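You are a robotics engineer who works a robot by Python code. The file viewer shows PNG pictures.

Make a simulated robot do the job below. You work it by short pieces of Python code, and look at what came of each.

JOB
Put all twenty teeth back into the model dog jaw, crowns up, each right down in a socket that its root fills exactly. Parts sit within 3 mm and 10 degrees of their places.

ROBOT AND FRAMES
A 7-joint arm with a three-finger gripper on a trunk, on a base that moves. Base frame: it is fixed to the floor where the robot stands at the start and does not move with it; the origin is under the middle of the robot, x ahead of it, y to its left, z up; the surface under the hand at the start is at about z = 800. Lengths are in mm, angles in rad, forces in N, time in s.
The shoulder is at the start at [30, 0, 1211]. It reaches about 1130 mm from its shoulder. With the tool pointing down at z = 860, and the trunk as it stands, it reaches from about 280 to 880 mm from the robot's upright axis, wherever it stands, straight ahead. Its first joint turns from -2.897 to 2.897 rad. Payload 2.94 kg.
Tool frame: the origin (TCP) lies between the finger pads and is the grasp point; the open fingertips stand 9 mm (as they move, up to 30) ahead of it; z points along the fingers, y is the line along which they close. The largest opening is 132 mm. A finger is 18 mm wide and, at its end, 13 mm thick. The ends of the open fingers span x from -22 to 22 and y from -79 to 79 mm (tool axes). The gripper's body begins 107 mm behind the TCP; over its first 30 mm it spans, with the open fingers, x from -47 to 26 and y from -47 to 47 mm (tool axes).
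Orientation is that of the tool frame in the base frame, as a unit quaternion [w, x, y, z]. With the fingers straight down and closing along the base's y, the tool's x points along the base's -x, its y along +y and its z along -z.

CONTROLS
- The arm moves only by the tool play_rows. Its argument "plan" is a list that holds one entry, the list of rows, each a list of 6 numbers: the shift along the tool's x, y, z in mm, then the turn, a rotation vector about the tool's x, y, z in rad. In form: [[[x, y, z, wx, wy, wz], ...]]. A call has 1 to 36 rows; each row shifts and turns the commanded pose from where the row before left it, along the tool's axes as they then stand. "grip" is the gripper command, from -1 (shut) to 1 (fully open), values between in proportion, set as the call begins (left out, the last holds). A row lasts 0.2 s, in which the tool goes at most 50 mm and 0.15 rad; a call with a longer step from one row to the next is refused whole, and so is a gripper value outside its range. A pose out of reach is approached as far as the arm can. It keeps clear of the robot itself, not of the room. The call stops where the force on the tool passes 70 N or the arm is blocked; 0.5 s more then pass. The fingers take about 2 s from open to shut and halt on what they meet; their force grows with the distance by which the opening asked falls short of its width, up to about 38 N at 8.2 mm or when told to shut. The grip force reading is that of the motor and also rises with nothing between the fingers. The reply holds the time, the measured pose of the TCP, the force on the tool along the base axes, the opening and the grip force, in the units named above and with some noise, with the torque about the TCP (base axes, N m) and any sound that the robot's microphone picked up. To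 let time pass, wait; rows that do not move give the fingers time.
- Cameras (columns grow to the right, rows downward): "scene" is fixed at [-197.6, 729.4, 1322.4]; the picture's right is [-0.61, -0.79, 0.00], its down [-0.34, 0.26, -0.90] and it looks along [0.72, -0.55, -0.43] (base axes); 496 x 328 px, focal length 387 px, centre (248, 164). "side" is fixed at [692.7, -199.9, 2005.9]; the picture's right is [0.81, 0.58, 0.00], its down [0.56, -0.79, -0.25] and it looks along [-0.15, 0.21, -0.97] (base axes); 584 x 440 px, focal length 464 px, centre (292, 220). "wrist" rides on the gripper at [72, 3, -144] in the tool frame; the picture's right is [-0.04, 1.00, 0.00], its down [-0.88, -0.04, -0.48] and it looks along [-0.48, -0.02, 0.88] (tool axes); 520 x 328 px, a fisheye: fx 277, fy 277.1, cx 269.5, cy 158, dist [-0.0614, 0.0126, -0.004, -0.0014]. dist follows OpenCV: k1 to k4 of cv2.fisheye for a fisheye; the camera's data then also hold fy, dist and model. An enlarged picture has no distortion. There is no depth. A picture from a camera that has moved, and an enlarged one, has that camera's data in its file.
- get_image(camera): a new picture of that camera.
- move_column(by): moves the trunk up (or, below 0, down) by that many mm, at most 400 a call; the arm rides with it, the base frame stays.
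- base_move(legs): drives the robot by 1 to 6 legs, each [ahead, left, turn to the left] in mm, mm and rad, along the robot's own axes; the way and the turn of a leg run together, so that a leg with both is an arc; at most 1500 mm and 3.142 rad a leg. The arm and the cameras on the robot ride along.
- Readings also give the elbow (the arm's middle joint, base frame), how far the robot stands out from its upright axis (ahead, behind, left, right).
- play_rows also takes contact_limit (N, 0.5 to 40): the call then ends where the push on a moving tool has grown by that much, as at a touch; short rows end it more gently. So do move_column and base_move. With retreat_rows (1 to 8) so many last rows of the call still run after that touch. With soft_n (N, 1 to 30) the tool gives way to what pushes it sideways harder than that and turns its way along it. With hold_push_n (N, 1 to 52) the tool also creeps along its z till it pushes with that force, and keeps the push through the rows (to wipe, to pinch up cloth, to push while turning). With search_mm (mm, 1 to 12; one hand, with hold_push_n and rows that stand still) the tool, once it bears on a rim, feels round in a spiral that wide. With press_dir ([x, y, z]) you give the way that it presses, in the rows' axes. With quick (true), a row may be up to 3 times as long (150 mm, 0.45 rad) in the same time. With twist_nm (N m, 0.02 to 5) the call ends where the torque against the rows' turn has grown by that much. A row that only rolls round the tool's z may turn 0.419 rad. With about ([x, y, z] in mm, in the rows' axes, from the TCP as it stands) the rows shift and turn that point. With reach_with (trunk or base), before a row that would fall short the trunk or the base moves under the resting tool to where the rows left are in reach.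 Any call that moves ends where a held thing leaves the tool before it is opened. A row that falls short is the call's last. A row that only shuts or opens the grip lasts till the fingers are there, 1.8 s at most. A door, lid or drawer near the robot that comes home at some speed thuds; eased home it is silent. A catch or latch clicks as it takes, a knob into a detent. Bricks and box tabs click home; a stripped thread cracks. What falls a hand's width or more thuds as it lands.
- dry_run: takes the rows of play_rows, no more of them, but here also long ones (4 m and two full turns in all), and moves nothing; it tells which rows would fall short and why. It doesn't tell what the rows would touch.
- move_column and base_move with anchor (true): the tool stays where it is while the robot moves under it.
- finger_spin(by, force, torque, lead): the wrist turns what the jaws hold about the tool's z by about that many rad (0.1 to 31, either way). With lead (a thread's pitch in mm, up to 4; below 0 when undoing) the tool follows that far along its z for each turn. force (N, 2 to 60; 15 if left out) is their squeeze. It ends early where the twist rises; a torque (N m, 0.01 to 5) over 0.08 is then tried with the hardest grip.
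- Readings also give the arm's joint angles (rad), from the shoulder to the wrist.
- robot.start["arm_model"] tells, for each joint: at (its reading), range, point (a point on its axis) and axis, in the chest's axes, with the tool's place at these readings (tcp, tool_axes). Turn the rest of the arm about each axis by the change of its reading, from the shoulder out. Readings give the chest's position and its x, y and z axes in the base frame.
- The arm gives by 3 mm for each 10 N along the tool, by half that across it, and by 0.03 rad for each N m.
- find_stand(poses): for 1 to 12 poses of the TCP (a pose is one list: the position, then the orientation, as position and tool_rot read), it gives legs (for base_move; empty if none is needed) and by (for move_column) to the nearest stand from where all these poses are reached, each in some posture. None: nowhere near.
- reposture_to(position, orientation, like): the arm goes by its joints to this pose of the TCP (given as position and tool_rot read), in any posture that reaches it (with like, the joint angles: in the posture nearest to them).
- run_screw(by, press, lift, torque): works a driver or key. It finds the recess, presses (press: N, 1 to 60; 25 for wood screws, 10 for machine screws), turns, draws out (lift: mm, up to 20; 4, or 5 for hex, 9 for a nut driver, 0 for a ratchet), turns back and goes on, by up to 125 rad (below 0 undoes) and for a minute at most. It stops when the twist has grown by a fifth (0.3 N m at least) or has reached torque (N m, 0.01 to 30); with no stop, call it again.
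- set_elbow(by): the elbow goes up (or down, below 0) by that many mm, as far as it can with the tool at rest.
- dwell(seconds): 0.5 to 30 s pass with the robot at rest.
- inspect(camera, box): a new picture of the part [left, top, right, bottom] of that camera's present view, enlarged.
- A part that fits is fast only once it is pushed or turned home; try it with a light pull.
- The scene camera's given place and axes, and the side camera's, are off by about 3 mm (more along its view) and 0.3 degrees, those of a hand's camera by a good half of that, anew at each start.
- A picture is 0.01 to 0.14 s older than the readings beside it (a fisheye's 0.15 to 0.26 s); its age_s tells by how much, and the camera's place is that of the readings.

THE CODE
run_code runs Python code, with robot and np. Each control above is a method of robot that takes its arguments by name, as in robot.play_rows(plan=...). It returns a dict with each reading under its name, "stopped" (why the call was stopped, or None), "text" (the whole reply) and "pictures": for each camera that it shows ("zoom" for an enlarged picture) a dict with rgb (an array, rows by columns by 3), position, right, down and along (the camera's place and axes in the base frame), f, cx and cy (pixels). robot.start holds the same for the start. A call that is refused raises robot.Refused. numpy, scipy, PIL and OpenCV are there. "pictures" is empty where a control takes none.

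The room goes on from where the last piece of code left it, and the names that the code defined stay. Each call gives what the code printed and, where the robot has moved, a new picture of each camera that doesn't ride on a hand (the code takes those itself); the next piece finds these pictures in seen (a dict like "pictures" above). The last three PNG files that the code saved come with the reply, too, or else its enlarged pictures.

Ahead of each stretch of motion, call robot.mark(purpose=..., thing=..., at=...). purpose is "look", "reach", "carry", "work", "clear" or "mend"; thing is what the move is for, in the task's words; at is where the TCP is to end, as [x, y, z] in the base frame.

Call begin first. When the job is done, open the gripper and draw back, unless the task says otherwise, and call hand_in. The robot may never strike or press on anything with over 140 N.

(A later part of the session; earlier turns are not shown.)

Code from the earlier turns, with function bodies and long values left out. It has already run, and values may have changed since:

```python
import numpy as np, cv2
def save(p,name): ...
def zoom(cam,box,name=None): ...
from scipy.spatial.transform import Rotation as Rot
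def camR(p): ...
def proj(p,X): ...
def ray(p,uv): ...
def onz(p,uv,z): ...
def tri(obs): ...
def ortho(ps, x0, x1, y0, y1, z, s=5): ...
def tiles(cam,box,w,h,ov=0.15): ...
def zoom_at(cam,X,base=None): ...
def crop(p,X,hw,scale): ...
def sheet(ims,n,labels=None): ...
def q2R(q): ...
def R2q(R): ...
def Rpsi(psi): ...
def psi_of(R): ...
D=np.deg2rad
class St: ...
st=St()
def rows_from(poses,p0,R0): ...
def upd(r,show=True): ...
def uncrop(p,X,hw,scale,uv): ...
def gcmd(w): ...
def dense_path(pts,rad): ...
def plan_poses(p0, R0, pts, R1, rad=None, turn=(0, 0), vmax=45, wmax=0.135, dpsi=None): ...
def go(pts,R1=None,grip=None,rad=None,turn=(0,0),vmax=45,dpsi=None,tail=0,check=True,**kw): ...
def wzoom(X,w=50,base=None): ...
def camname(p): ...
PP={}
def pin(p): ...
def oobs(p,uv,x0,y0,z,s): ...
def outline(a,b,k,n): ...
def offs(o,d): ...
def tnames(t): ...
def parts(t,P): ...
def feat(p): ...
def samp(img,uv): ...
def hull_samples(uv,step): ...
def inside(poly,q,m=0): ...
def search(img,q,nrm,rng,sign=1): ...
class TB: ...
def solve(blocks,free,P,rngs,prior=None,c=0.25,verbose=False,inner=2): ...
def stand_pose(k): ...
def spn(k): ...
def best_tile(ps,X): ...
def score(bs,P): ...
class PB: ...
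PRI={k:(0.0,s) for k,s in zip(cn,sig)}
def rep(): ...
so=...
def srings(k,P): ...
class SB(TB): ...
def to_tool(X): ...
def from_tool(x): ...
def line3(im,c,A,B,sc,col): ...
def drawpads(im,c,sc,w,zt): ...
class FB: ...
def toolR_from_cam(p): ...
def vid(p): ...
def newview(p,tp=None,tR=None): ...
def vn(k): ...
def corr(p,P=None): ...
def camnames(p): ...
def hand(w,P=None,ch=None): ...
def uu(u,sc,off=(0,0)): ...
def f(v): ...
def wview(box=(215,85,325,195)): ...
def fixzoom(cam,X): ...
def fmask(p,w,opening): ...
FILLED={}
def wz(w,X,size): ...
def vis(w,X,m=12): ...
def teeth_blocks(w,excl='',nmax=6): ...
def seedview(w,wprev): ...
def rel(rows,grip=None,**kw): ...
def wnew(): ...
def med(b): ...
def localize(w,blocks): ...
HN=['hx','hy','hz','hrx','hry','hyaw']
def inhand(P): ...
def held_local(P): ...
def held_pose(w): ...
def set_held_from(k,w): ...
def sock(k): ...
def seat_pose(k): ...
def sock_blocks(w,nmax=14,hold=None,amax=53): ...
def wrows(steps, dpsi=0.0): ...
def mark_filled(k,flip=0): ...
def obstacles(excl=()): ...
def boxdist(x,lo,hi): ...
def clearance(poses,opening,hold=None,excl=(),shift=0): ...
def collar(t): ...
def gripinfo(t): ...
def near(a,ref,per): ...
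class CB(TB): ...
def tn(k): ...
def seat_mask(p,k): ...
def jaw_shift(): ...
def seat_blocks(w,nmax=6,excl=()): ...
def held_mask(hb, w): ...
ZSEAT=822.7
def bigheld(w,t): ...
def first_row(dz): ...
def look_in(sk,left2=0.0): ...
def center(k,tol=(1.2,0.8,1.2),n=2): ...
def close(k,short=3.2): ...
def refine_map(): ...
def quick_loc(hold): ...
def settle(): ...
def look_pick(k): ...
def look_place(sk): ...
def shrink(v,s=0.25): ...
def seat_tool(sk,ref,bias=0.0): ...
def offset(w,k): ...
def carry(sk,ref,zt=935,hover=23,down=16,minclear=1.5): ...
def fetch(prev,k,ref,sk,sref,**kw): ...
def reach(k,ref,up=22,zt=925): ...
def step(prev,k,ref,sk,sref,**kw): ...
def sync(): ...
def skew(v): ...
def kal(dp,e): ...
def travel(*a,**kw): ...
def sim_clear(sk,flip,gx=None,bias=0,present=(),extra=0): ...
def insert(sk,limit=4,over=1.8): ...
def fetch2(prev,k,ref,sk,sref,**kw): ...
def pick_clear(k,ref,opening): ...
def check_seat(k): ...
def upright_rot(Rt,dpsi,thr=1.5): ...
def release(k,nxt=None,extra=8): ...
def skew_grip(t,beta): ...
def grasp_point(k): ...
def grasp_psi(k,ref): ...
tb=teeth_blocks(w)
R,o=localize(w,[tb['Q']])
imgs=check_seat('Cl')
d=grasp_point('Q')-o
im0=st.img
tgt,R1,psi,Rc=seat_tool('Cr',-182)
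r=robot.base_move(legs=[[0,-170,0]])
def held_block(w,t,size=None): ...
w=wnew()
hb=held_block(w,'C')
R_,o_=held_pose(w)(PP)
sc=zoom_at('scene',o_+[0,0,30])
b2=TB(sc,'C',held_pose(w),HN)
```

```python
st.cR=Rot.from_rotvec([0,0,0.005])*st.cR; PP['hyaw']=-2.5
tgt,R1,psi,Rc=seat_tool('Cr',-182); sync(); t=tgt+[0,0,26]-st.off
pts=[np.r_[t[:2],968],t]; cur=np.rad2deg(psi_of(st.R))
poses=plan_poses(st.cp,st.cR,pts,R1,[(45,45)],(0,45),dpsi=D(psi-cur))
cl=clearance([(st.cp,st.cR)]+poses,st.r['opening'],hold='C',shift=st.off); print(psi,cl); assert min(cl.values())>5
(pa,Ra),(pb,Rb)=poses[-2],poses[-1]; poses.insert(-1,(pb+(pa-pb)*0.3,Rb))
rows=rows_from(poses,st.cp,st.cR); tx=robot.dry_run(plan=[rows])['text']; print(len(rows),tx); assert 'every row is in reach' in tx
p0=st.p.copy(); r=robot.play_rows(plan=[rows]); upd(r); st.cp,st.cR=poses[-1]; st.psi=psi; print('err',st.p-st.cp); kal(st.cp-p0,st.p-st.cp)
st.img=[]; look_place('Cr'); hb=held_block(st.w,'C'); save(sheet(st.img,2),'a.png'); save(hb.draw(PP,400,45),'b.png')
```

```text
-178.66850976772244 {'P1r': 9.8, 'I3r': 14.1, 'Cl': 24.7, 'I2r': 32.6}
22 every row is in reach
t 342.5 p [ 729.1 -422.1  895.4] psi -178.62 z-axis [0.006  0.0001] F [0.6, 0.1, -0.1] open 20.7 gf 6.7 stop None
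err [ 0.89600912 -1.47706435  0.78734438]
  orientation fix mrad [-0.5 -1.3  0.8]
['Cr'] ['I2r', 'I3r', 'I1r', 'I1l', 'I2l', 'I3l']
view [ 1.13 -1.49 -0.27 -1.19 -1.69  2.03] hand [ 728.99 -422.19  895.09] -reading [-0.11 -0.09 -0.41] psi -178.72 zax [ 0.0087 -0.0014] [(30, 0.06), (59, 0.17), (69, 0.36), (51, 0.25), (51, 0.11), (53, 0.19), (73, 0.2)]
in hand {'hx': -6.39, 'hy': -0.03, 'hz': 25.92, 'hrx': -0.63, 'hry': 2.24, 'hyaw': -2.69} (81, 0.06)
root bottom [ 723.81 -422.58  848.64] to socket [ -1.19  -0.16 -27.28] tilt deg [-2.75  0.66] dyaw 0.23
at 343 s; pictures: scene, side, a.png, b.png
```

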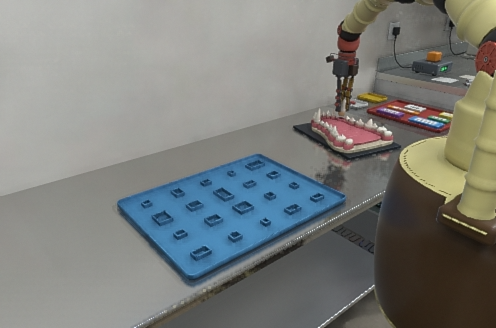

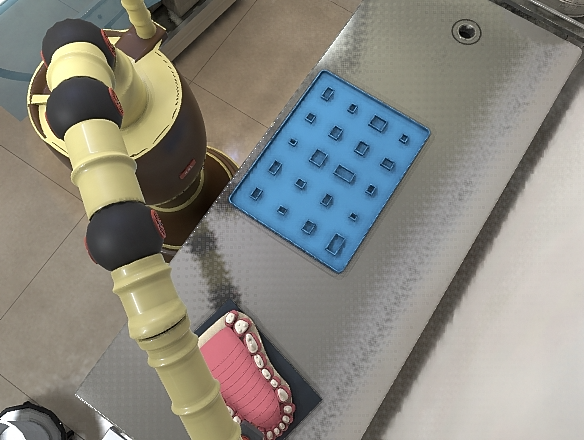

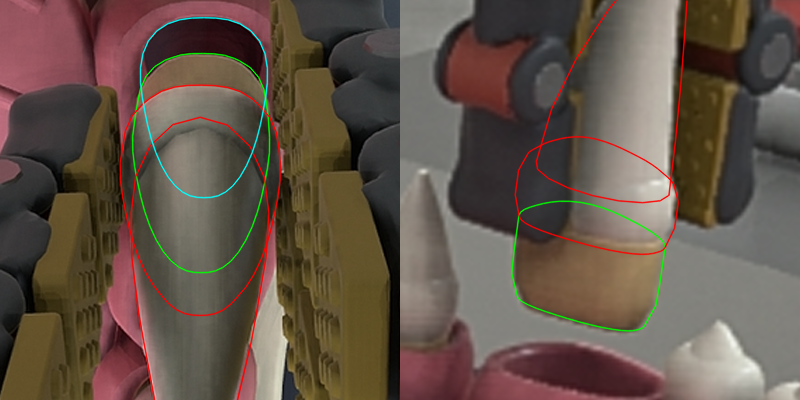

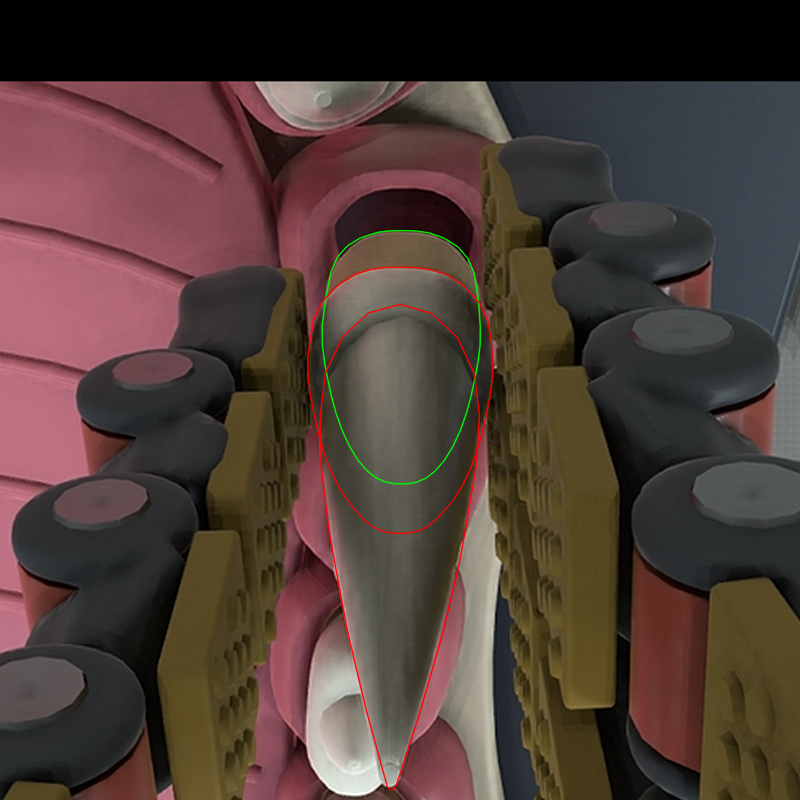

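```python
held_mask(hb,st.w)
solve([hb],HN,PP,[1.5,1,0.7],{'hz':(26.0,0.2),'hry':(1.1,0.15),'hrx':(-0.6,1.),'hyaw':(-2.5,2)}); print({n:round(float(PP[n]),2) for n in HN},med(hb))
st.d,st.dpsi,st.Rt=offset(st.w,'Cr'); st.d[2]+=ZSEAT-PP['zf']
ok=insert('Cr'); save(sheet(st.img,2),'a.png')
```

```text
{'hx': -6.36, 'hy': -0.02, 'hz': 25.95, 'hrx': -0.53, 'hry': 1.16, 'hyaw': -2.65} (79, 0.12)
root bottom [ 723.45 -422.56  848.6 ] to socket [ -0.83  -0.19 -27.24] tilt deg [-1.67  0.59] dyaw 0.20
t 345.8 p [ 729.1 -422.5  867.2] psi -178.52 z-axis [-0.0221  0.0117] F [-0.2, -0.9, 0.4] open 20.7 gf 7.4 stop stopped in row 11:
went [  0.   -0.4 -28.3] wanted [ -0.6  -0.1 -25.9] rows 12
view [ 0.92 -0.86 -0.29 -0.52 -1.17  1.19] hand [ 729.56 -422.88  868.14] -reading [ 0.46 -0.38  0.94] psi -178.62 zax [-0.0242  0.0092] [(59, 0.16), (51, 0.29), (57, 0.29), (47, 0.19), (54, 0.12), (79, 0.18)]
in hand now {'hx': -0.09, 'hy': 0.03, 'hyaw': 0.23} (61, 0.09)
root bottom - seat [-0.22 -0.05 -0.84]
seated True
at 346 s; pictures: scene, side, a.png
```

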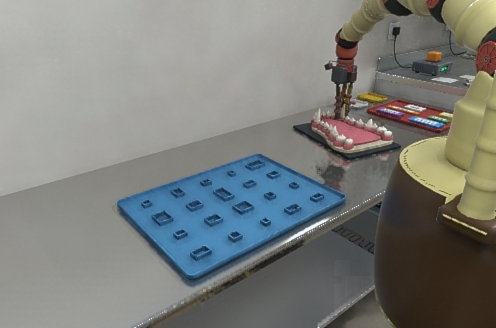

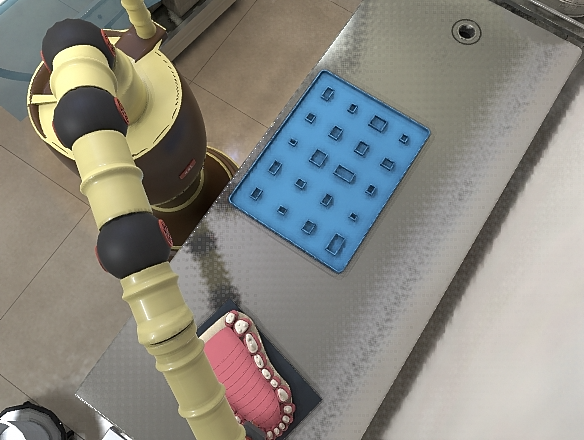

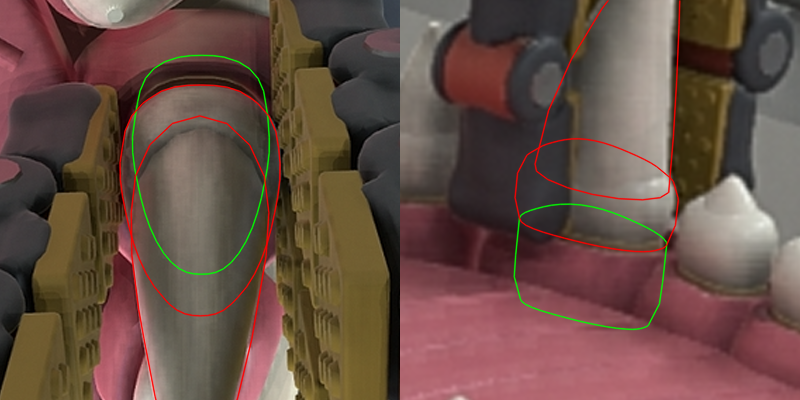

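```python
release('Cr',None,extra=22); st.held=None
robot.mark(purpose='clear',thing='the filled jaw',at=[590,-200,1020])
sync(); pts=[np.r_[st.p[:2],990],np.array([590.,-200,1020])]; R1=Rpsi(D(-105)); cur=near(np.rad2deg(psi_of(st.R)),st.psi,360)
poses=plan_poses(st.cp,st.cR,pts,R1,[(45,70)],(80,0),dpsi=D(-105-cur))
cls=[clearance([(st.cp,st.cR)]+poses,w_,shift=st.off) for w_ in (43,70,100,132)]; print(cls); assert min(min(c.values()) for c in cls)>4
r=go(pts,R1,grip=132.2,rad=[(45,70)],turn=(80,0),dpsi=D(-105-cur)); upd(robot.dwell(seconds=1.0))
WF=wnew(); save(WF,'c.png')
sideF=tiles('side',[155,290,330,440],97,73)
save(ortho([corr(p) for p in sideF],480,810,-460,-210,845,3.6),'a.png')
save(cv2.resize(zoom('scene',[305,100,400,163])['rgb'],None,fx=2.5,fy=2.5,interpolation=cv2.INTER_CUBIC),'b.png')
```

```text
t 346.8 p [ 729.  -422.6  866.8] psi -178.64 z-axis [-0.0262  0.0137] F [1.5, 1.0, 0.0] open 43.0 gf 0.1 stop None
[{'Cr': 10.6, 'I3r': 13.7, 'P1r': 22.1, 'I2r': 26.4}, {'I3r': 23.7, 'Cr': 24.1, 'I2r': 28.8, 'P1r': 33.6}, {'I2r': 36.5, 'I3r': 36.9, 'I1r': 37.4, 'I1l': 39.0}, {'I1l': 40.8, 'I1r': 44.3, 'I2r': 48.0, 'I3r': 51.8}]
t 350.0 p [ 595.  -201.1 1026.1] psi -104.95 z-axis [-0.0233  0.0073] F [0.7, -1.1, -0.9] open 132.1 gf 0.1 stop None
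  rows 13 err [ 5.  -1.1  6.1] [0.42 1.33 0.05]
t 351.0 p [ 593.8 -201.1 1025.8] psi -105.11 z-axis [-0.0229  0.0102] F [0.9, -0.8, 0.5] open 132.1 gf 0.1 stop None
at 351 s; pictures: scene, side, c.png, a.png, b.png
```

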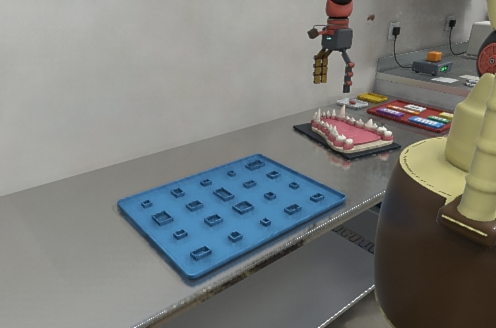

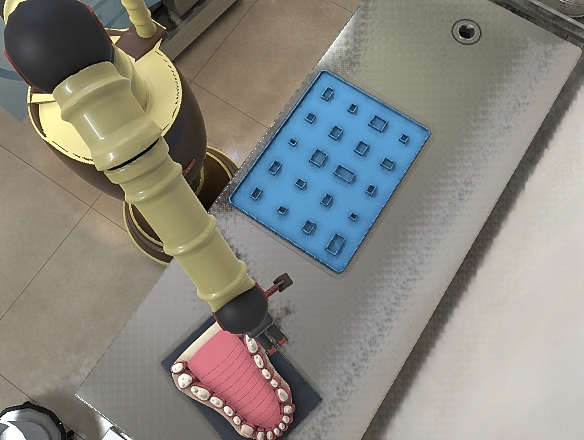

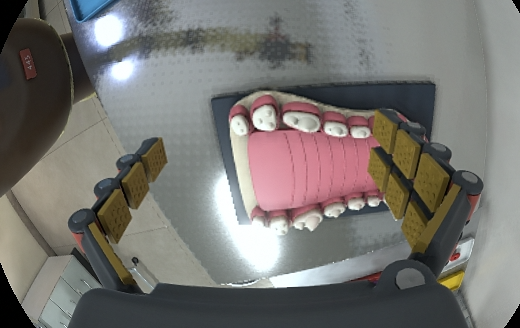

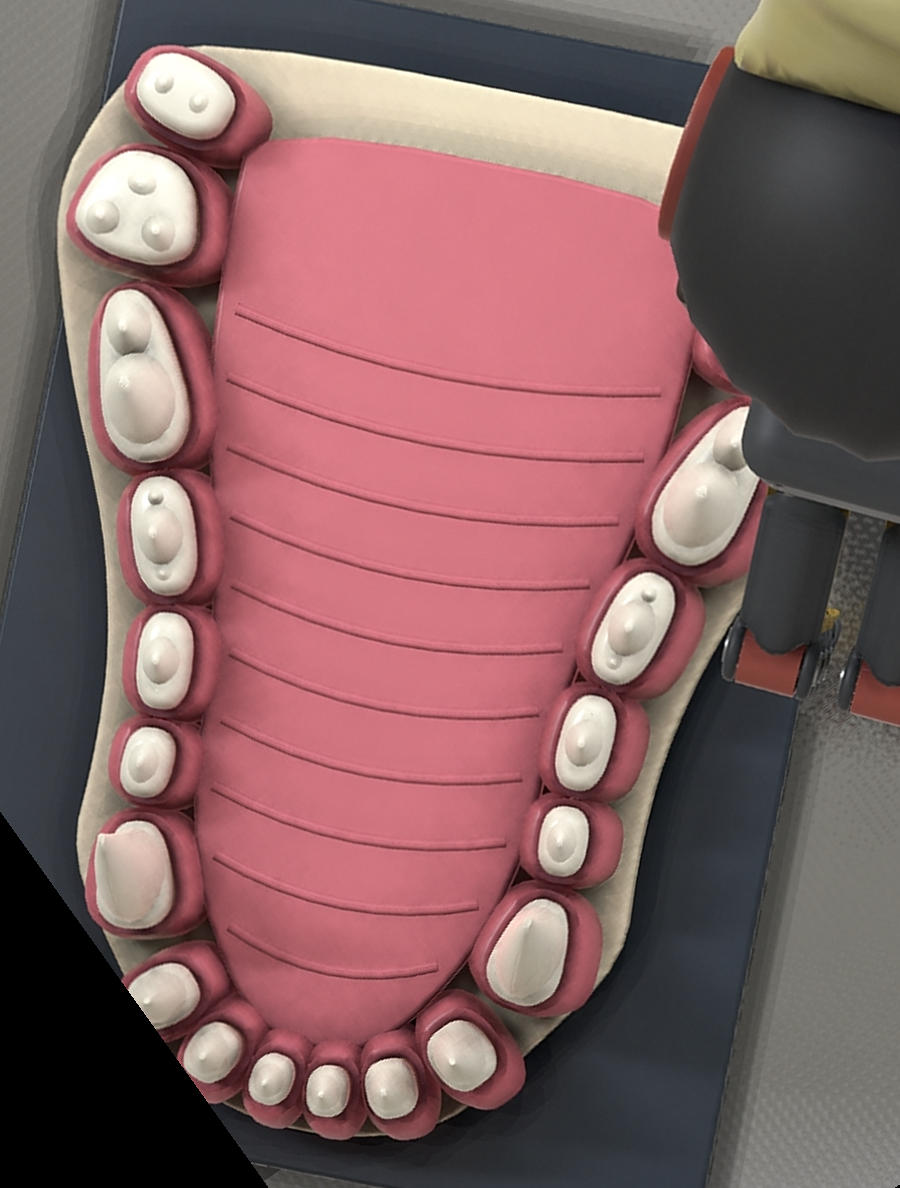

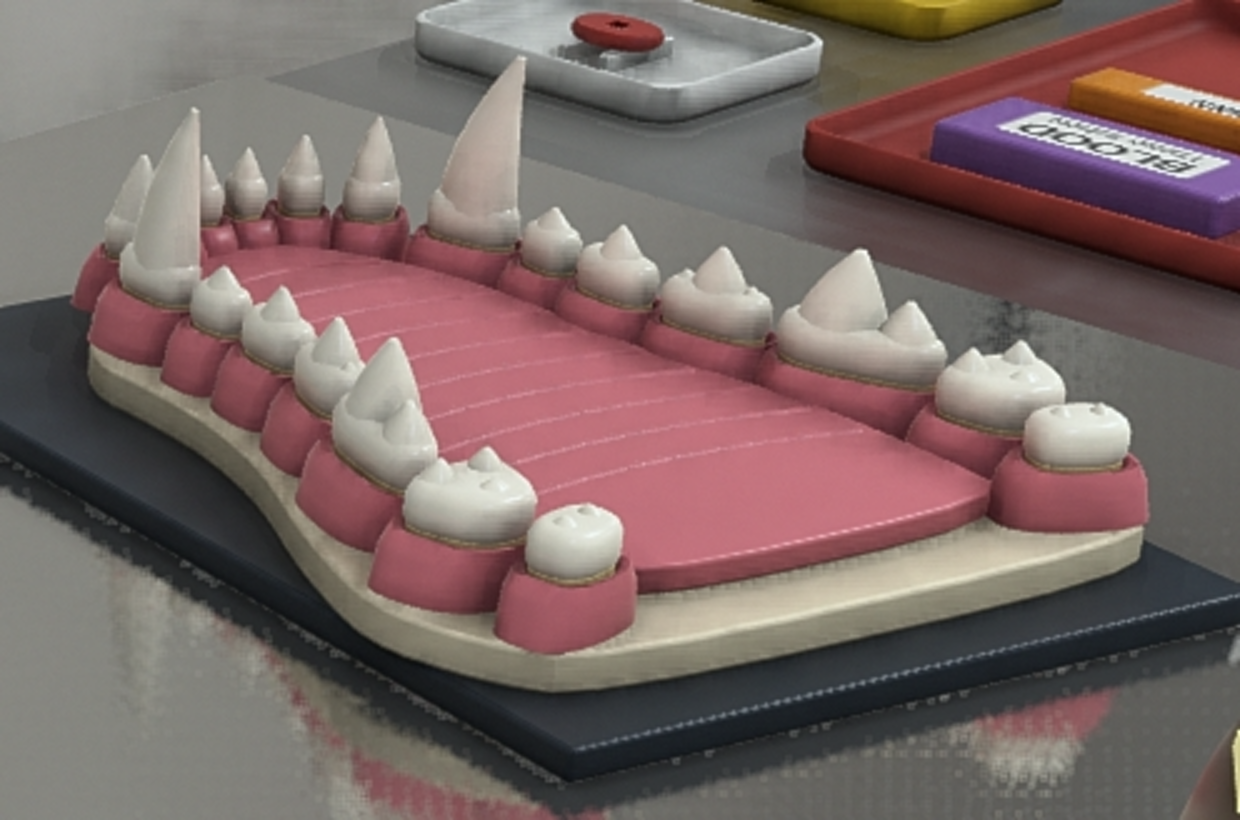

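```python
for k in FILLED: PP[k+'T_z']=822.5; PP[k+'T_x'],PP[k+'T_y'],PP[k+'T_yaw']=PP[k+'_x'],PP[k+'_y'],PP[k+'_yaw']
ims=[]; ims2=[]
for k in so:
    t=k[:-1]; X=sock(k)+[0,0,30]; ps=zoom_at('scene',X); pd=zoom_at('side',X)
    b=CB(ps,t,seat_pose(k),tn(k),1.0,seat_mask(ps,k)); bd=CB(pd,t,seat_pose(k),tn(k),1.0,seat_mask(pd,k))
    ims.append(b.draw(PP,130,58 if t=='C' else 32)); ims2.append(bd.draw(PP,130,30))
    if k in('M2l','M1l','P4l'): continue
    P=dict(PP); solve([bd],[k+'T_x',k+'T_y',k+'T_yaw'],P,[1.5,1,0.8]); print(k,'dx %.1f dy %.1f dyaw %.1f'%tuple(P[k+'T_'+s]-PP[k+'_'+s] for s in('x','y','yaw')),end=' | ')
save(sheet(ims,5,list(so)),'a.png'); save(sheet(ims2,5,list(so)),'b.png')
save(zoom('wrist',[222,85,322,145]),'c.png')
```

```text
M2r dx -0.0 dy 0.5 dyaw -0.9 | M1r dx 0.2 dy -0.3 dyaw -1.1 | P4r dx 0.4 dy 0.1 dyaw -0.1 | P3r dx -0.1 dy 0.5 dyaw 0.2 | P2r dx -0.1 dy 0.5 dyaw 0.0 | P1r dx 0.3 dy 0.1 dyaw -1.2 | Cr dx 0.1 dy 0.1 dyaw -2.1 | I3r dx -0.1 dy 0.5 dyaw -0.0 | I2r dx -0.0 dy -0.1 dyaw -2.4 | I1r dx -0.3 dy 0.2 dyaw -4.1 | P3l dx 0.2 dy 0.1 dyaw 0.5 | P2l dx -0.0 dy 0.2 dyaw 1.2 | P1l dx -0.1 dy 0.4 dyaw 0.7 | Cl dx 0.2 dy 0.0 dyaw -0.4 | I3l dx 0.3 dy 0.1 dyaw 0.2 | I2l dx 0.3 dy 0.1 dyaw -1.3 | I1l dx -0.1 dy 0.0 dyaw -2.0 |
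at 351 s; pictures: a.png, b.png, c.png
```

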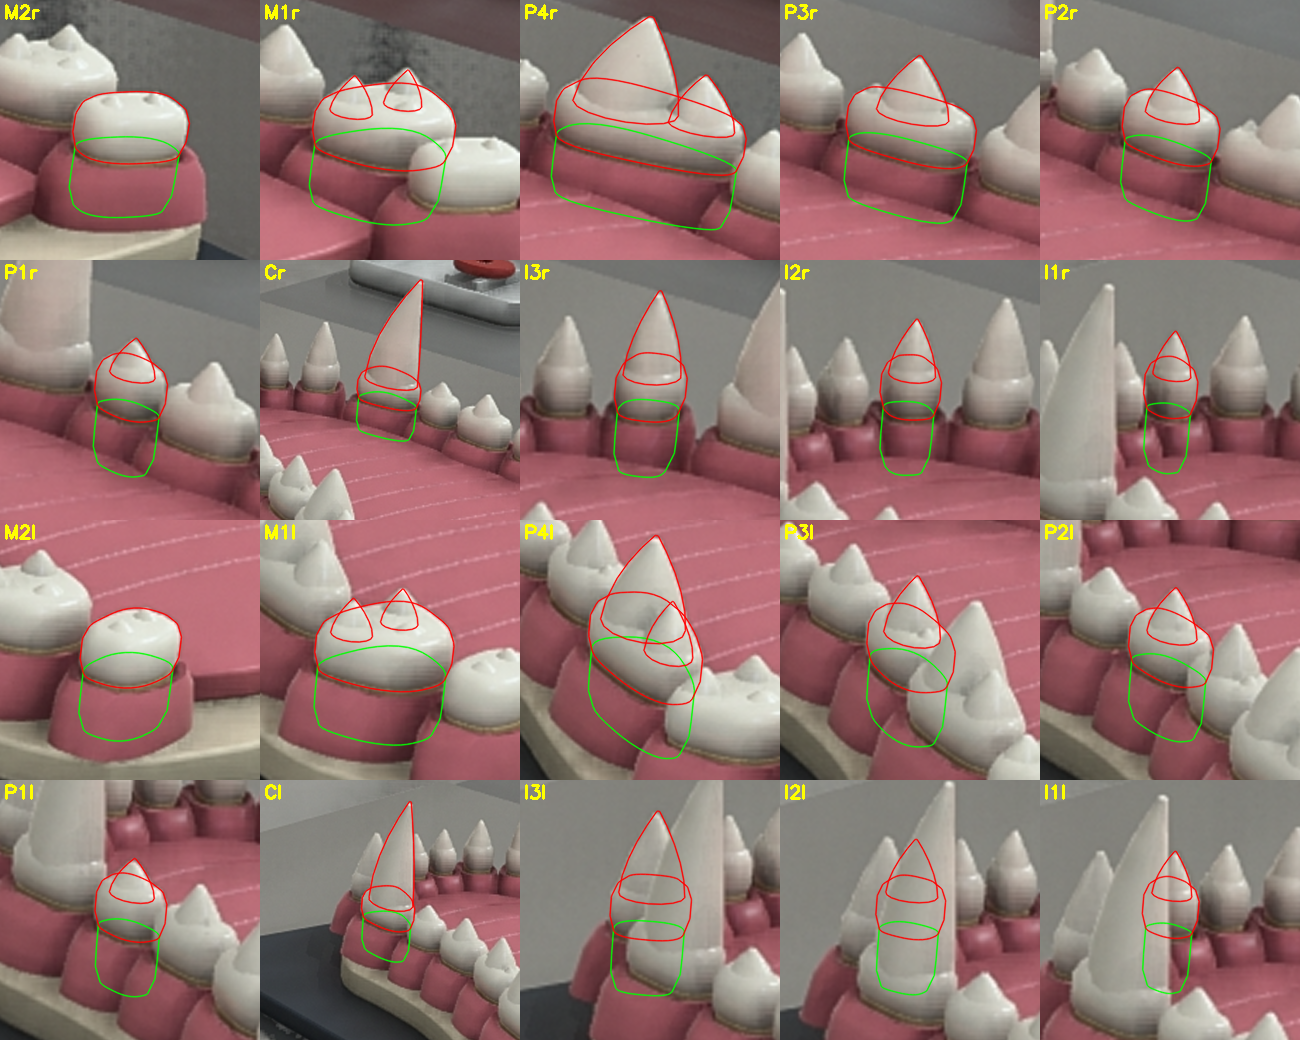

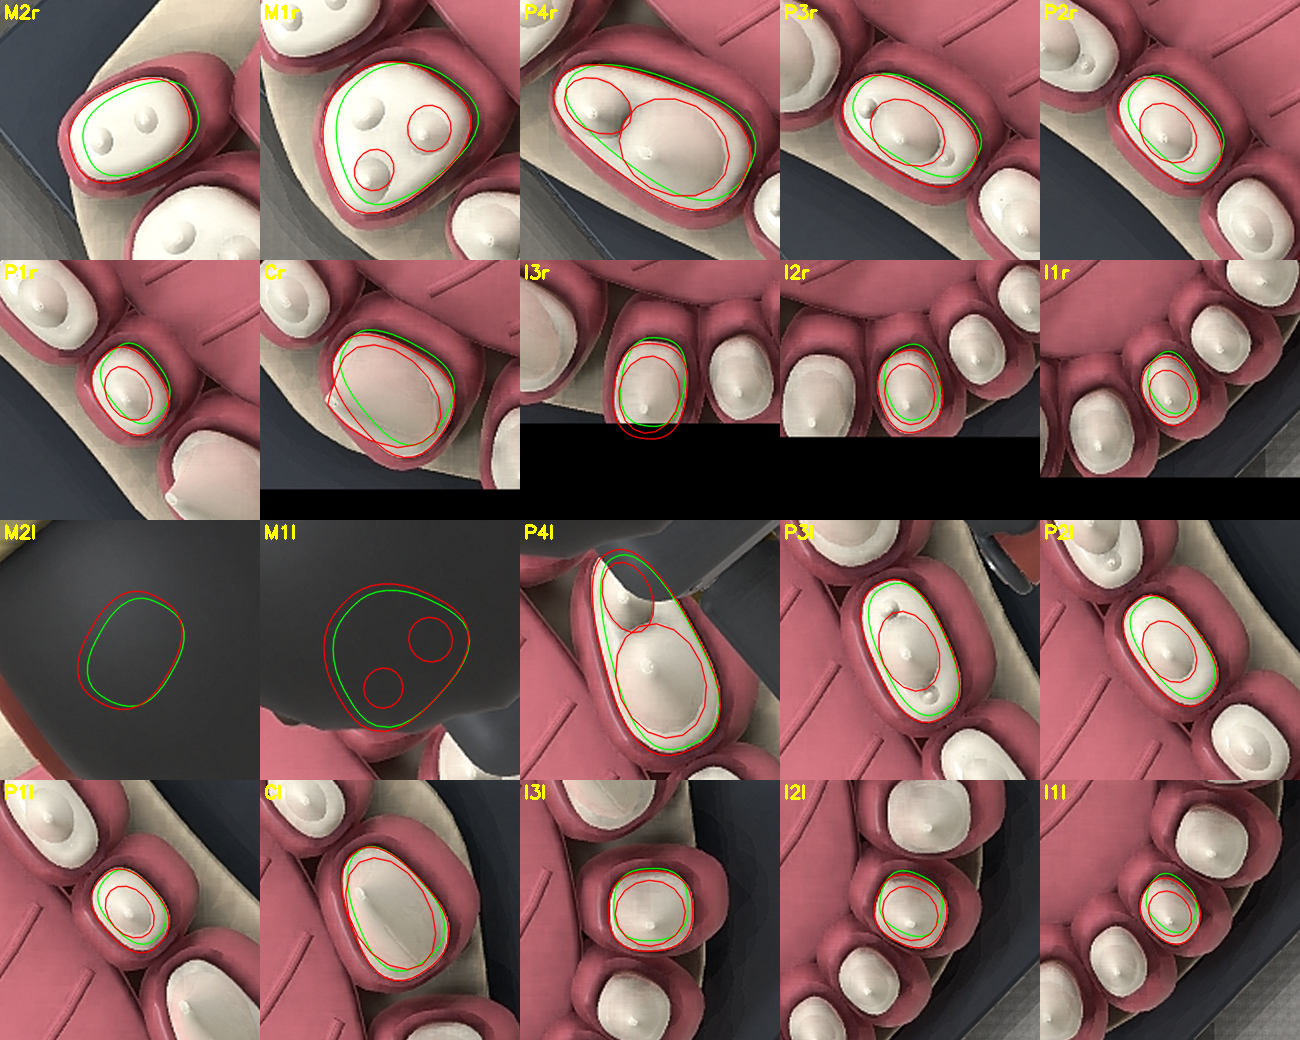

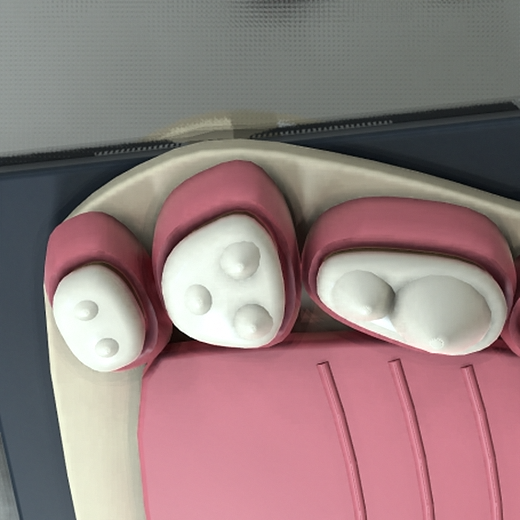

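Request:
hand_in()

```text
Handed in.
```

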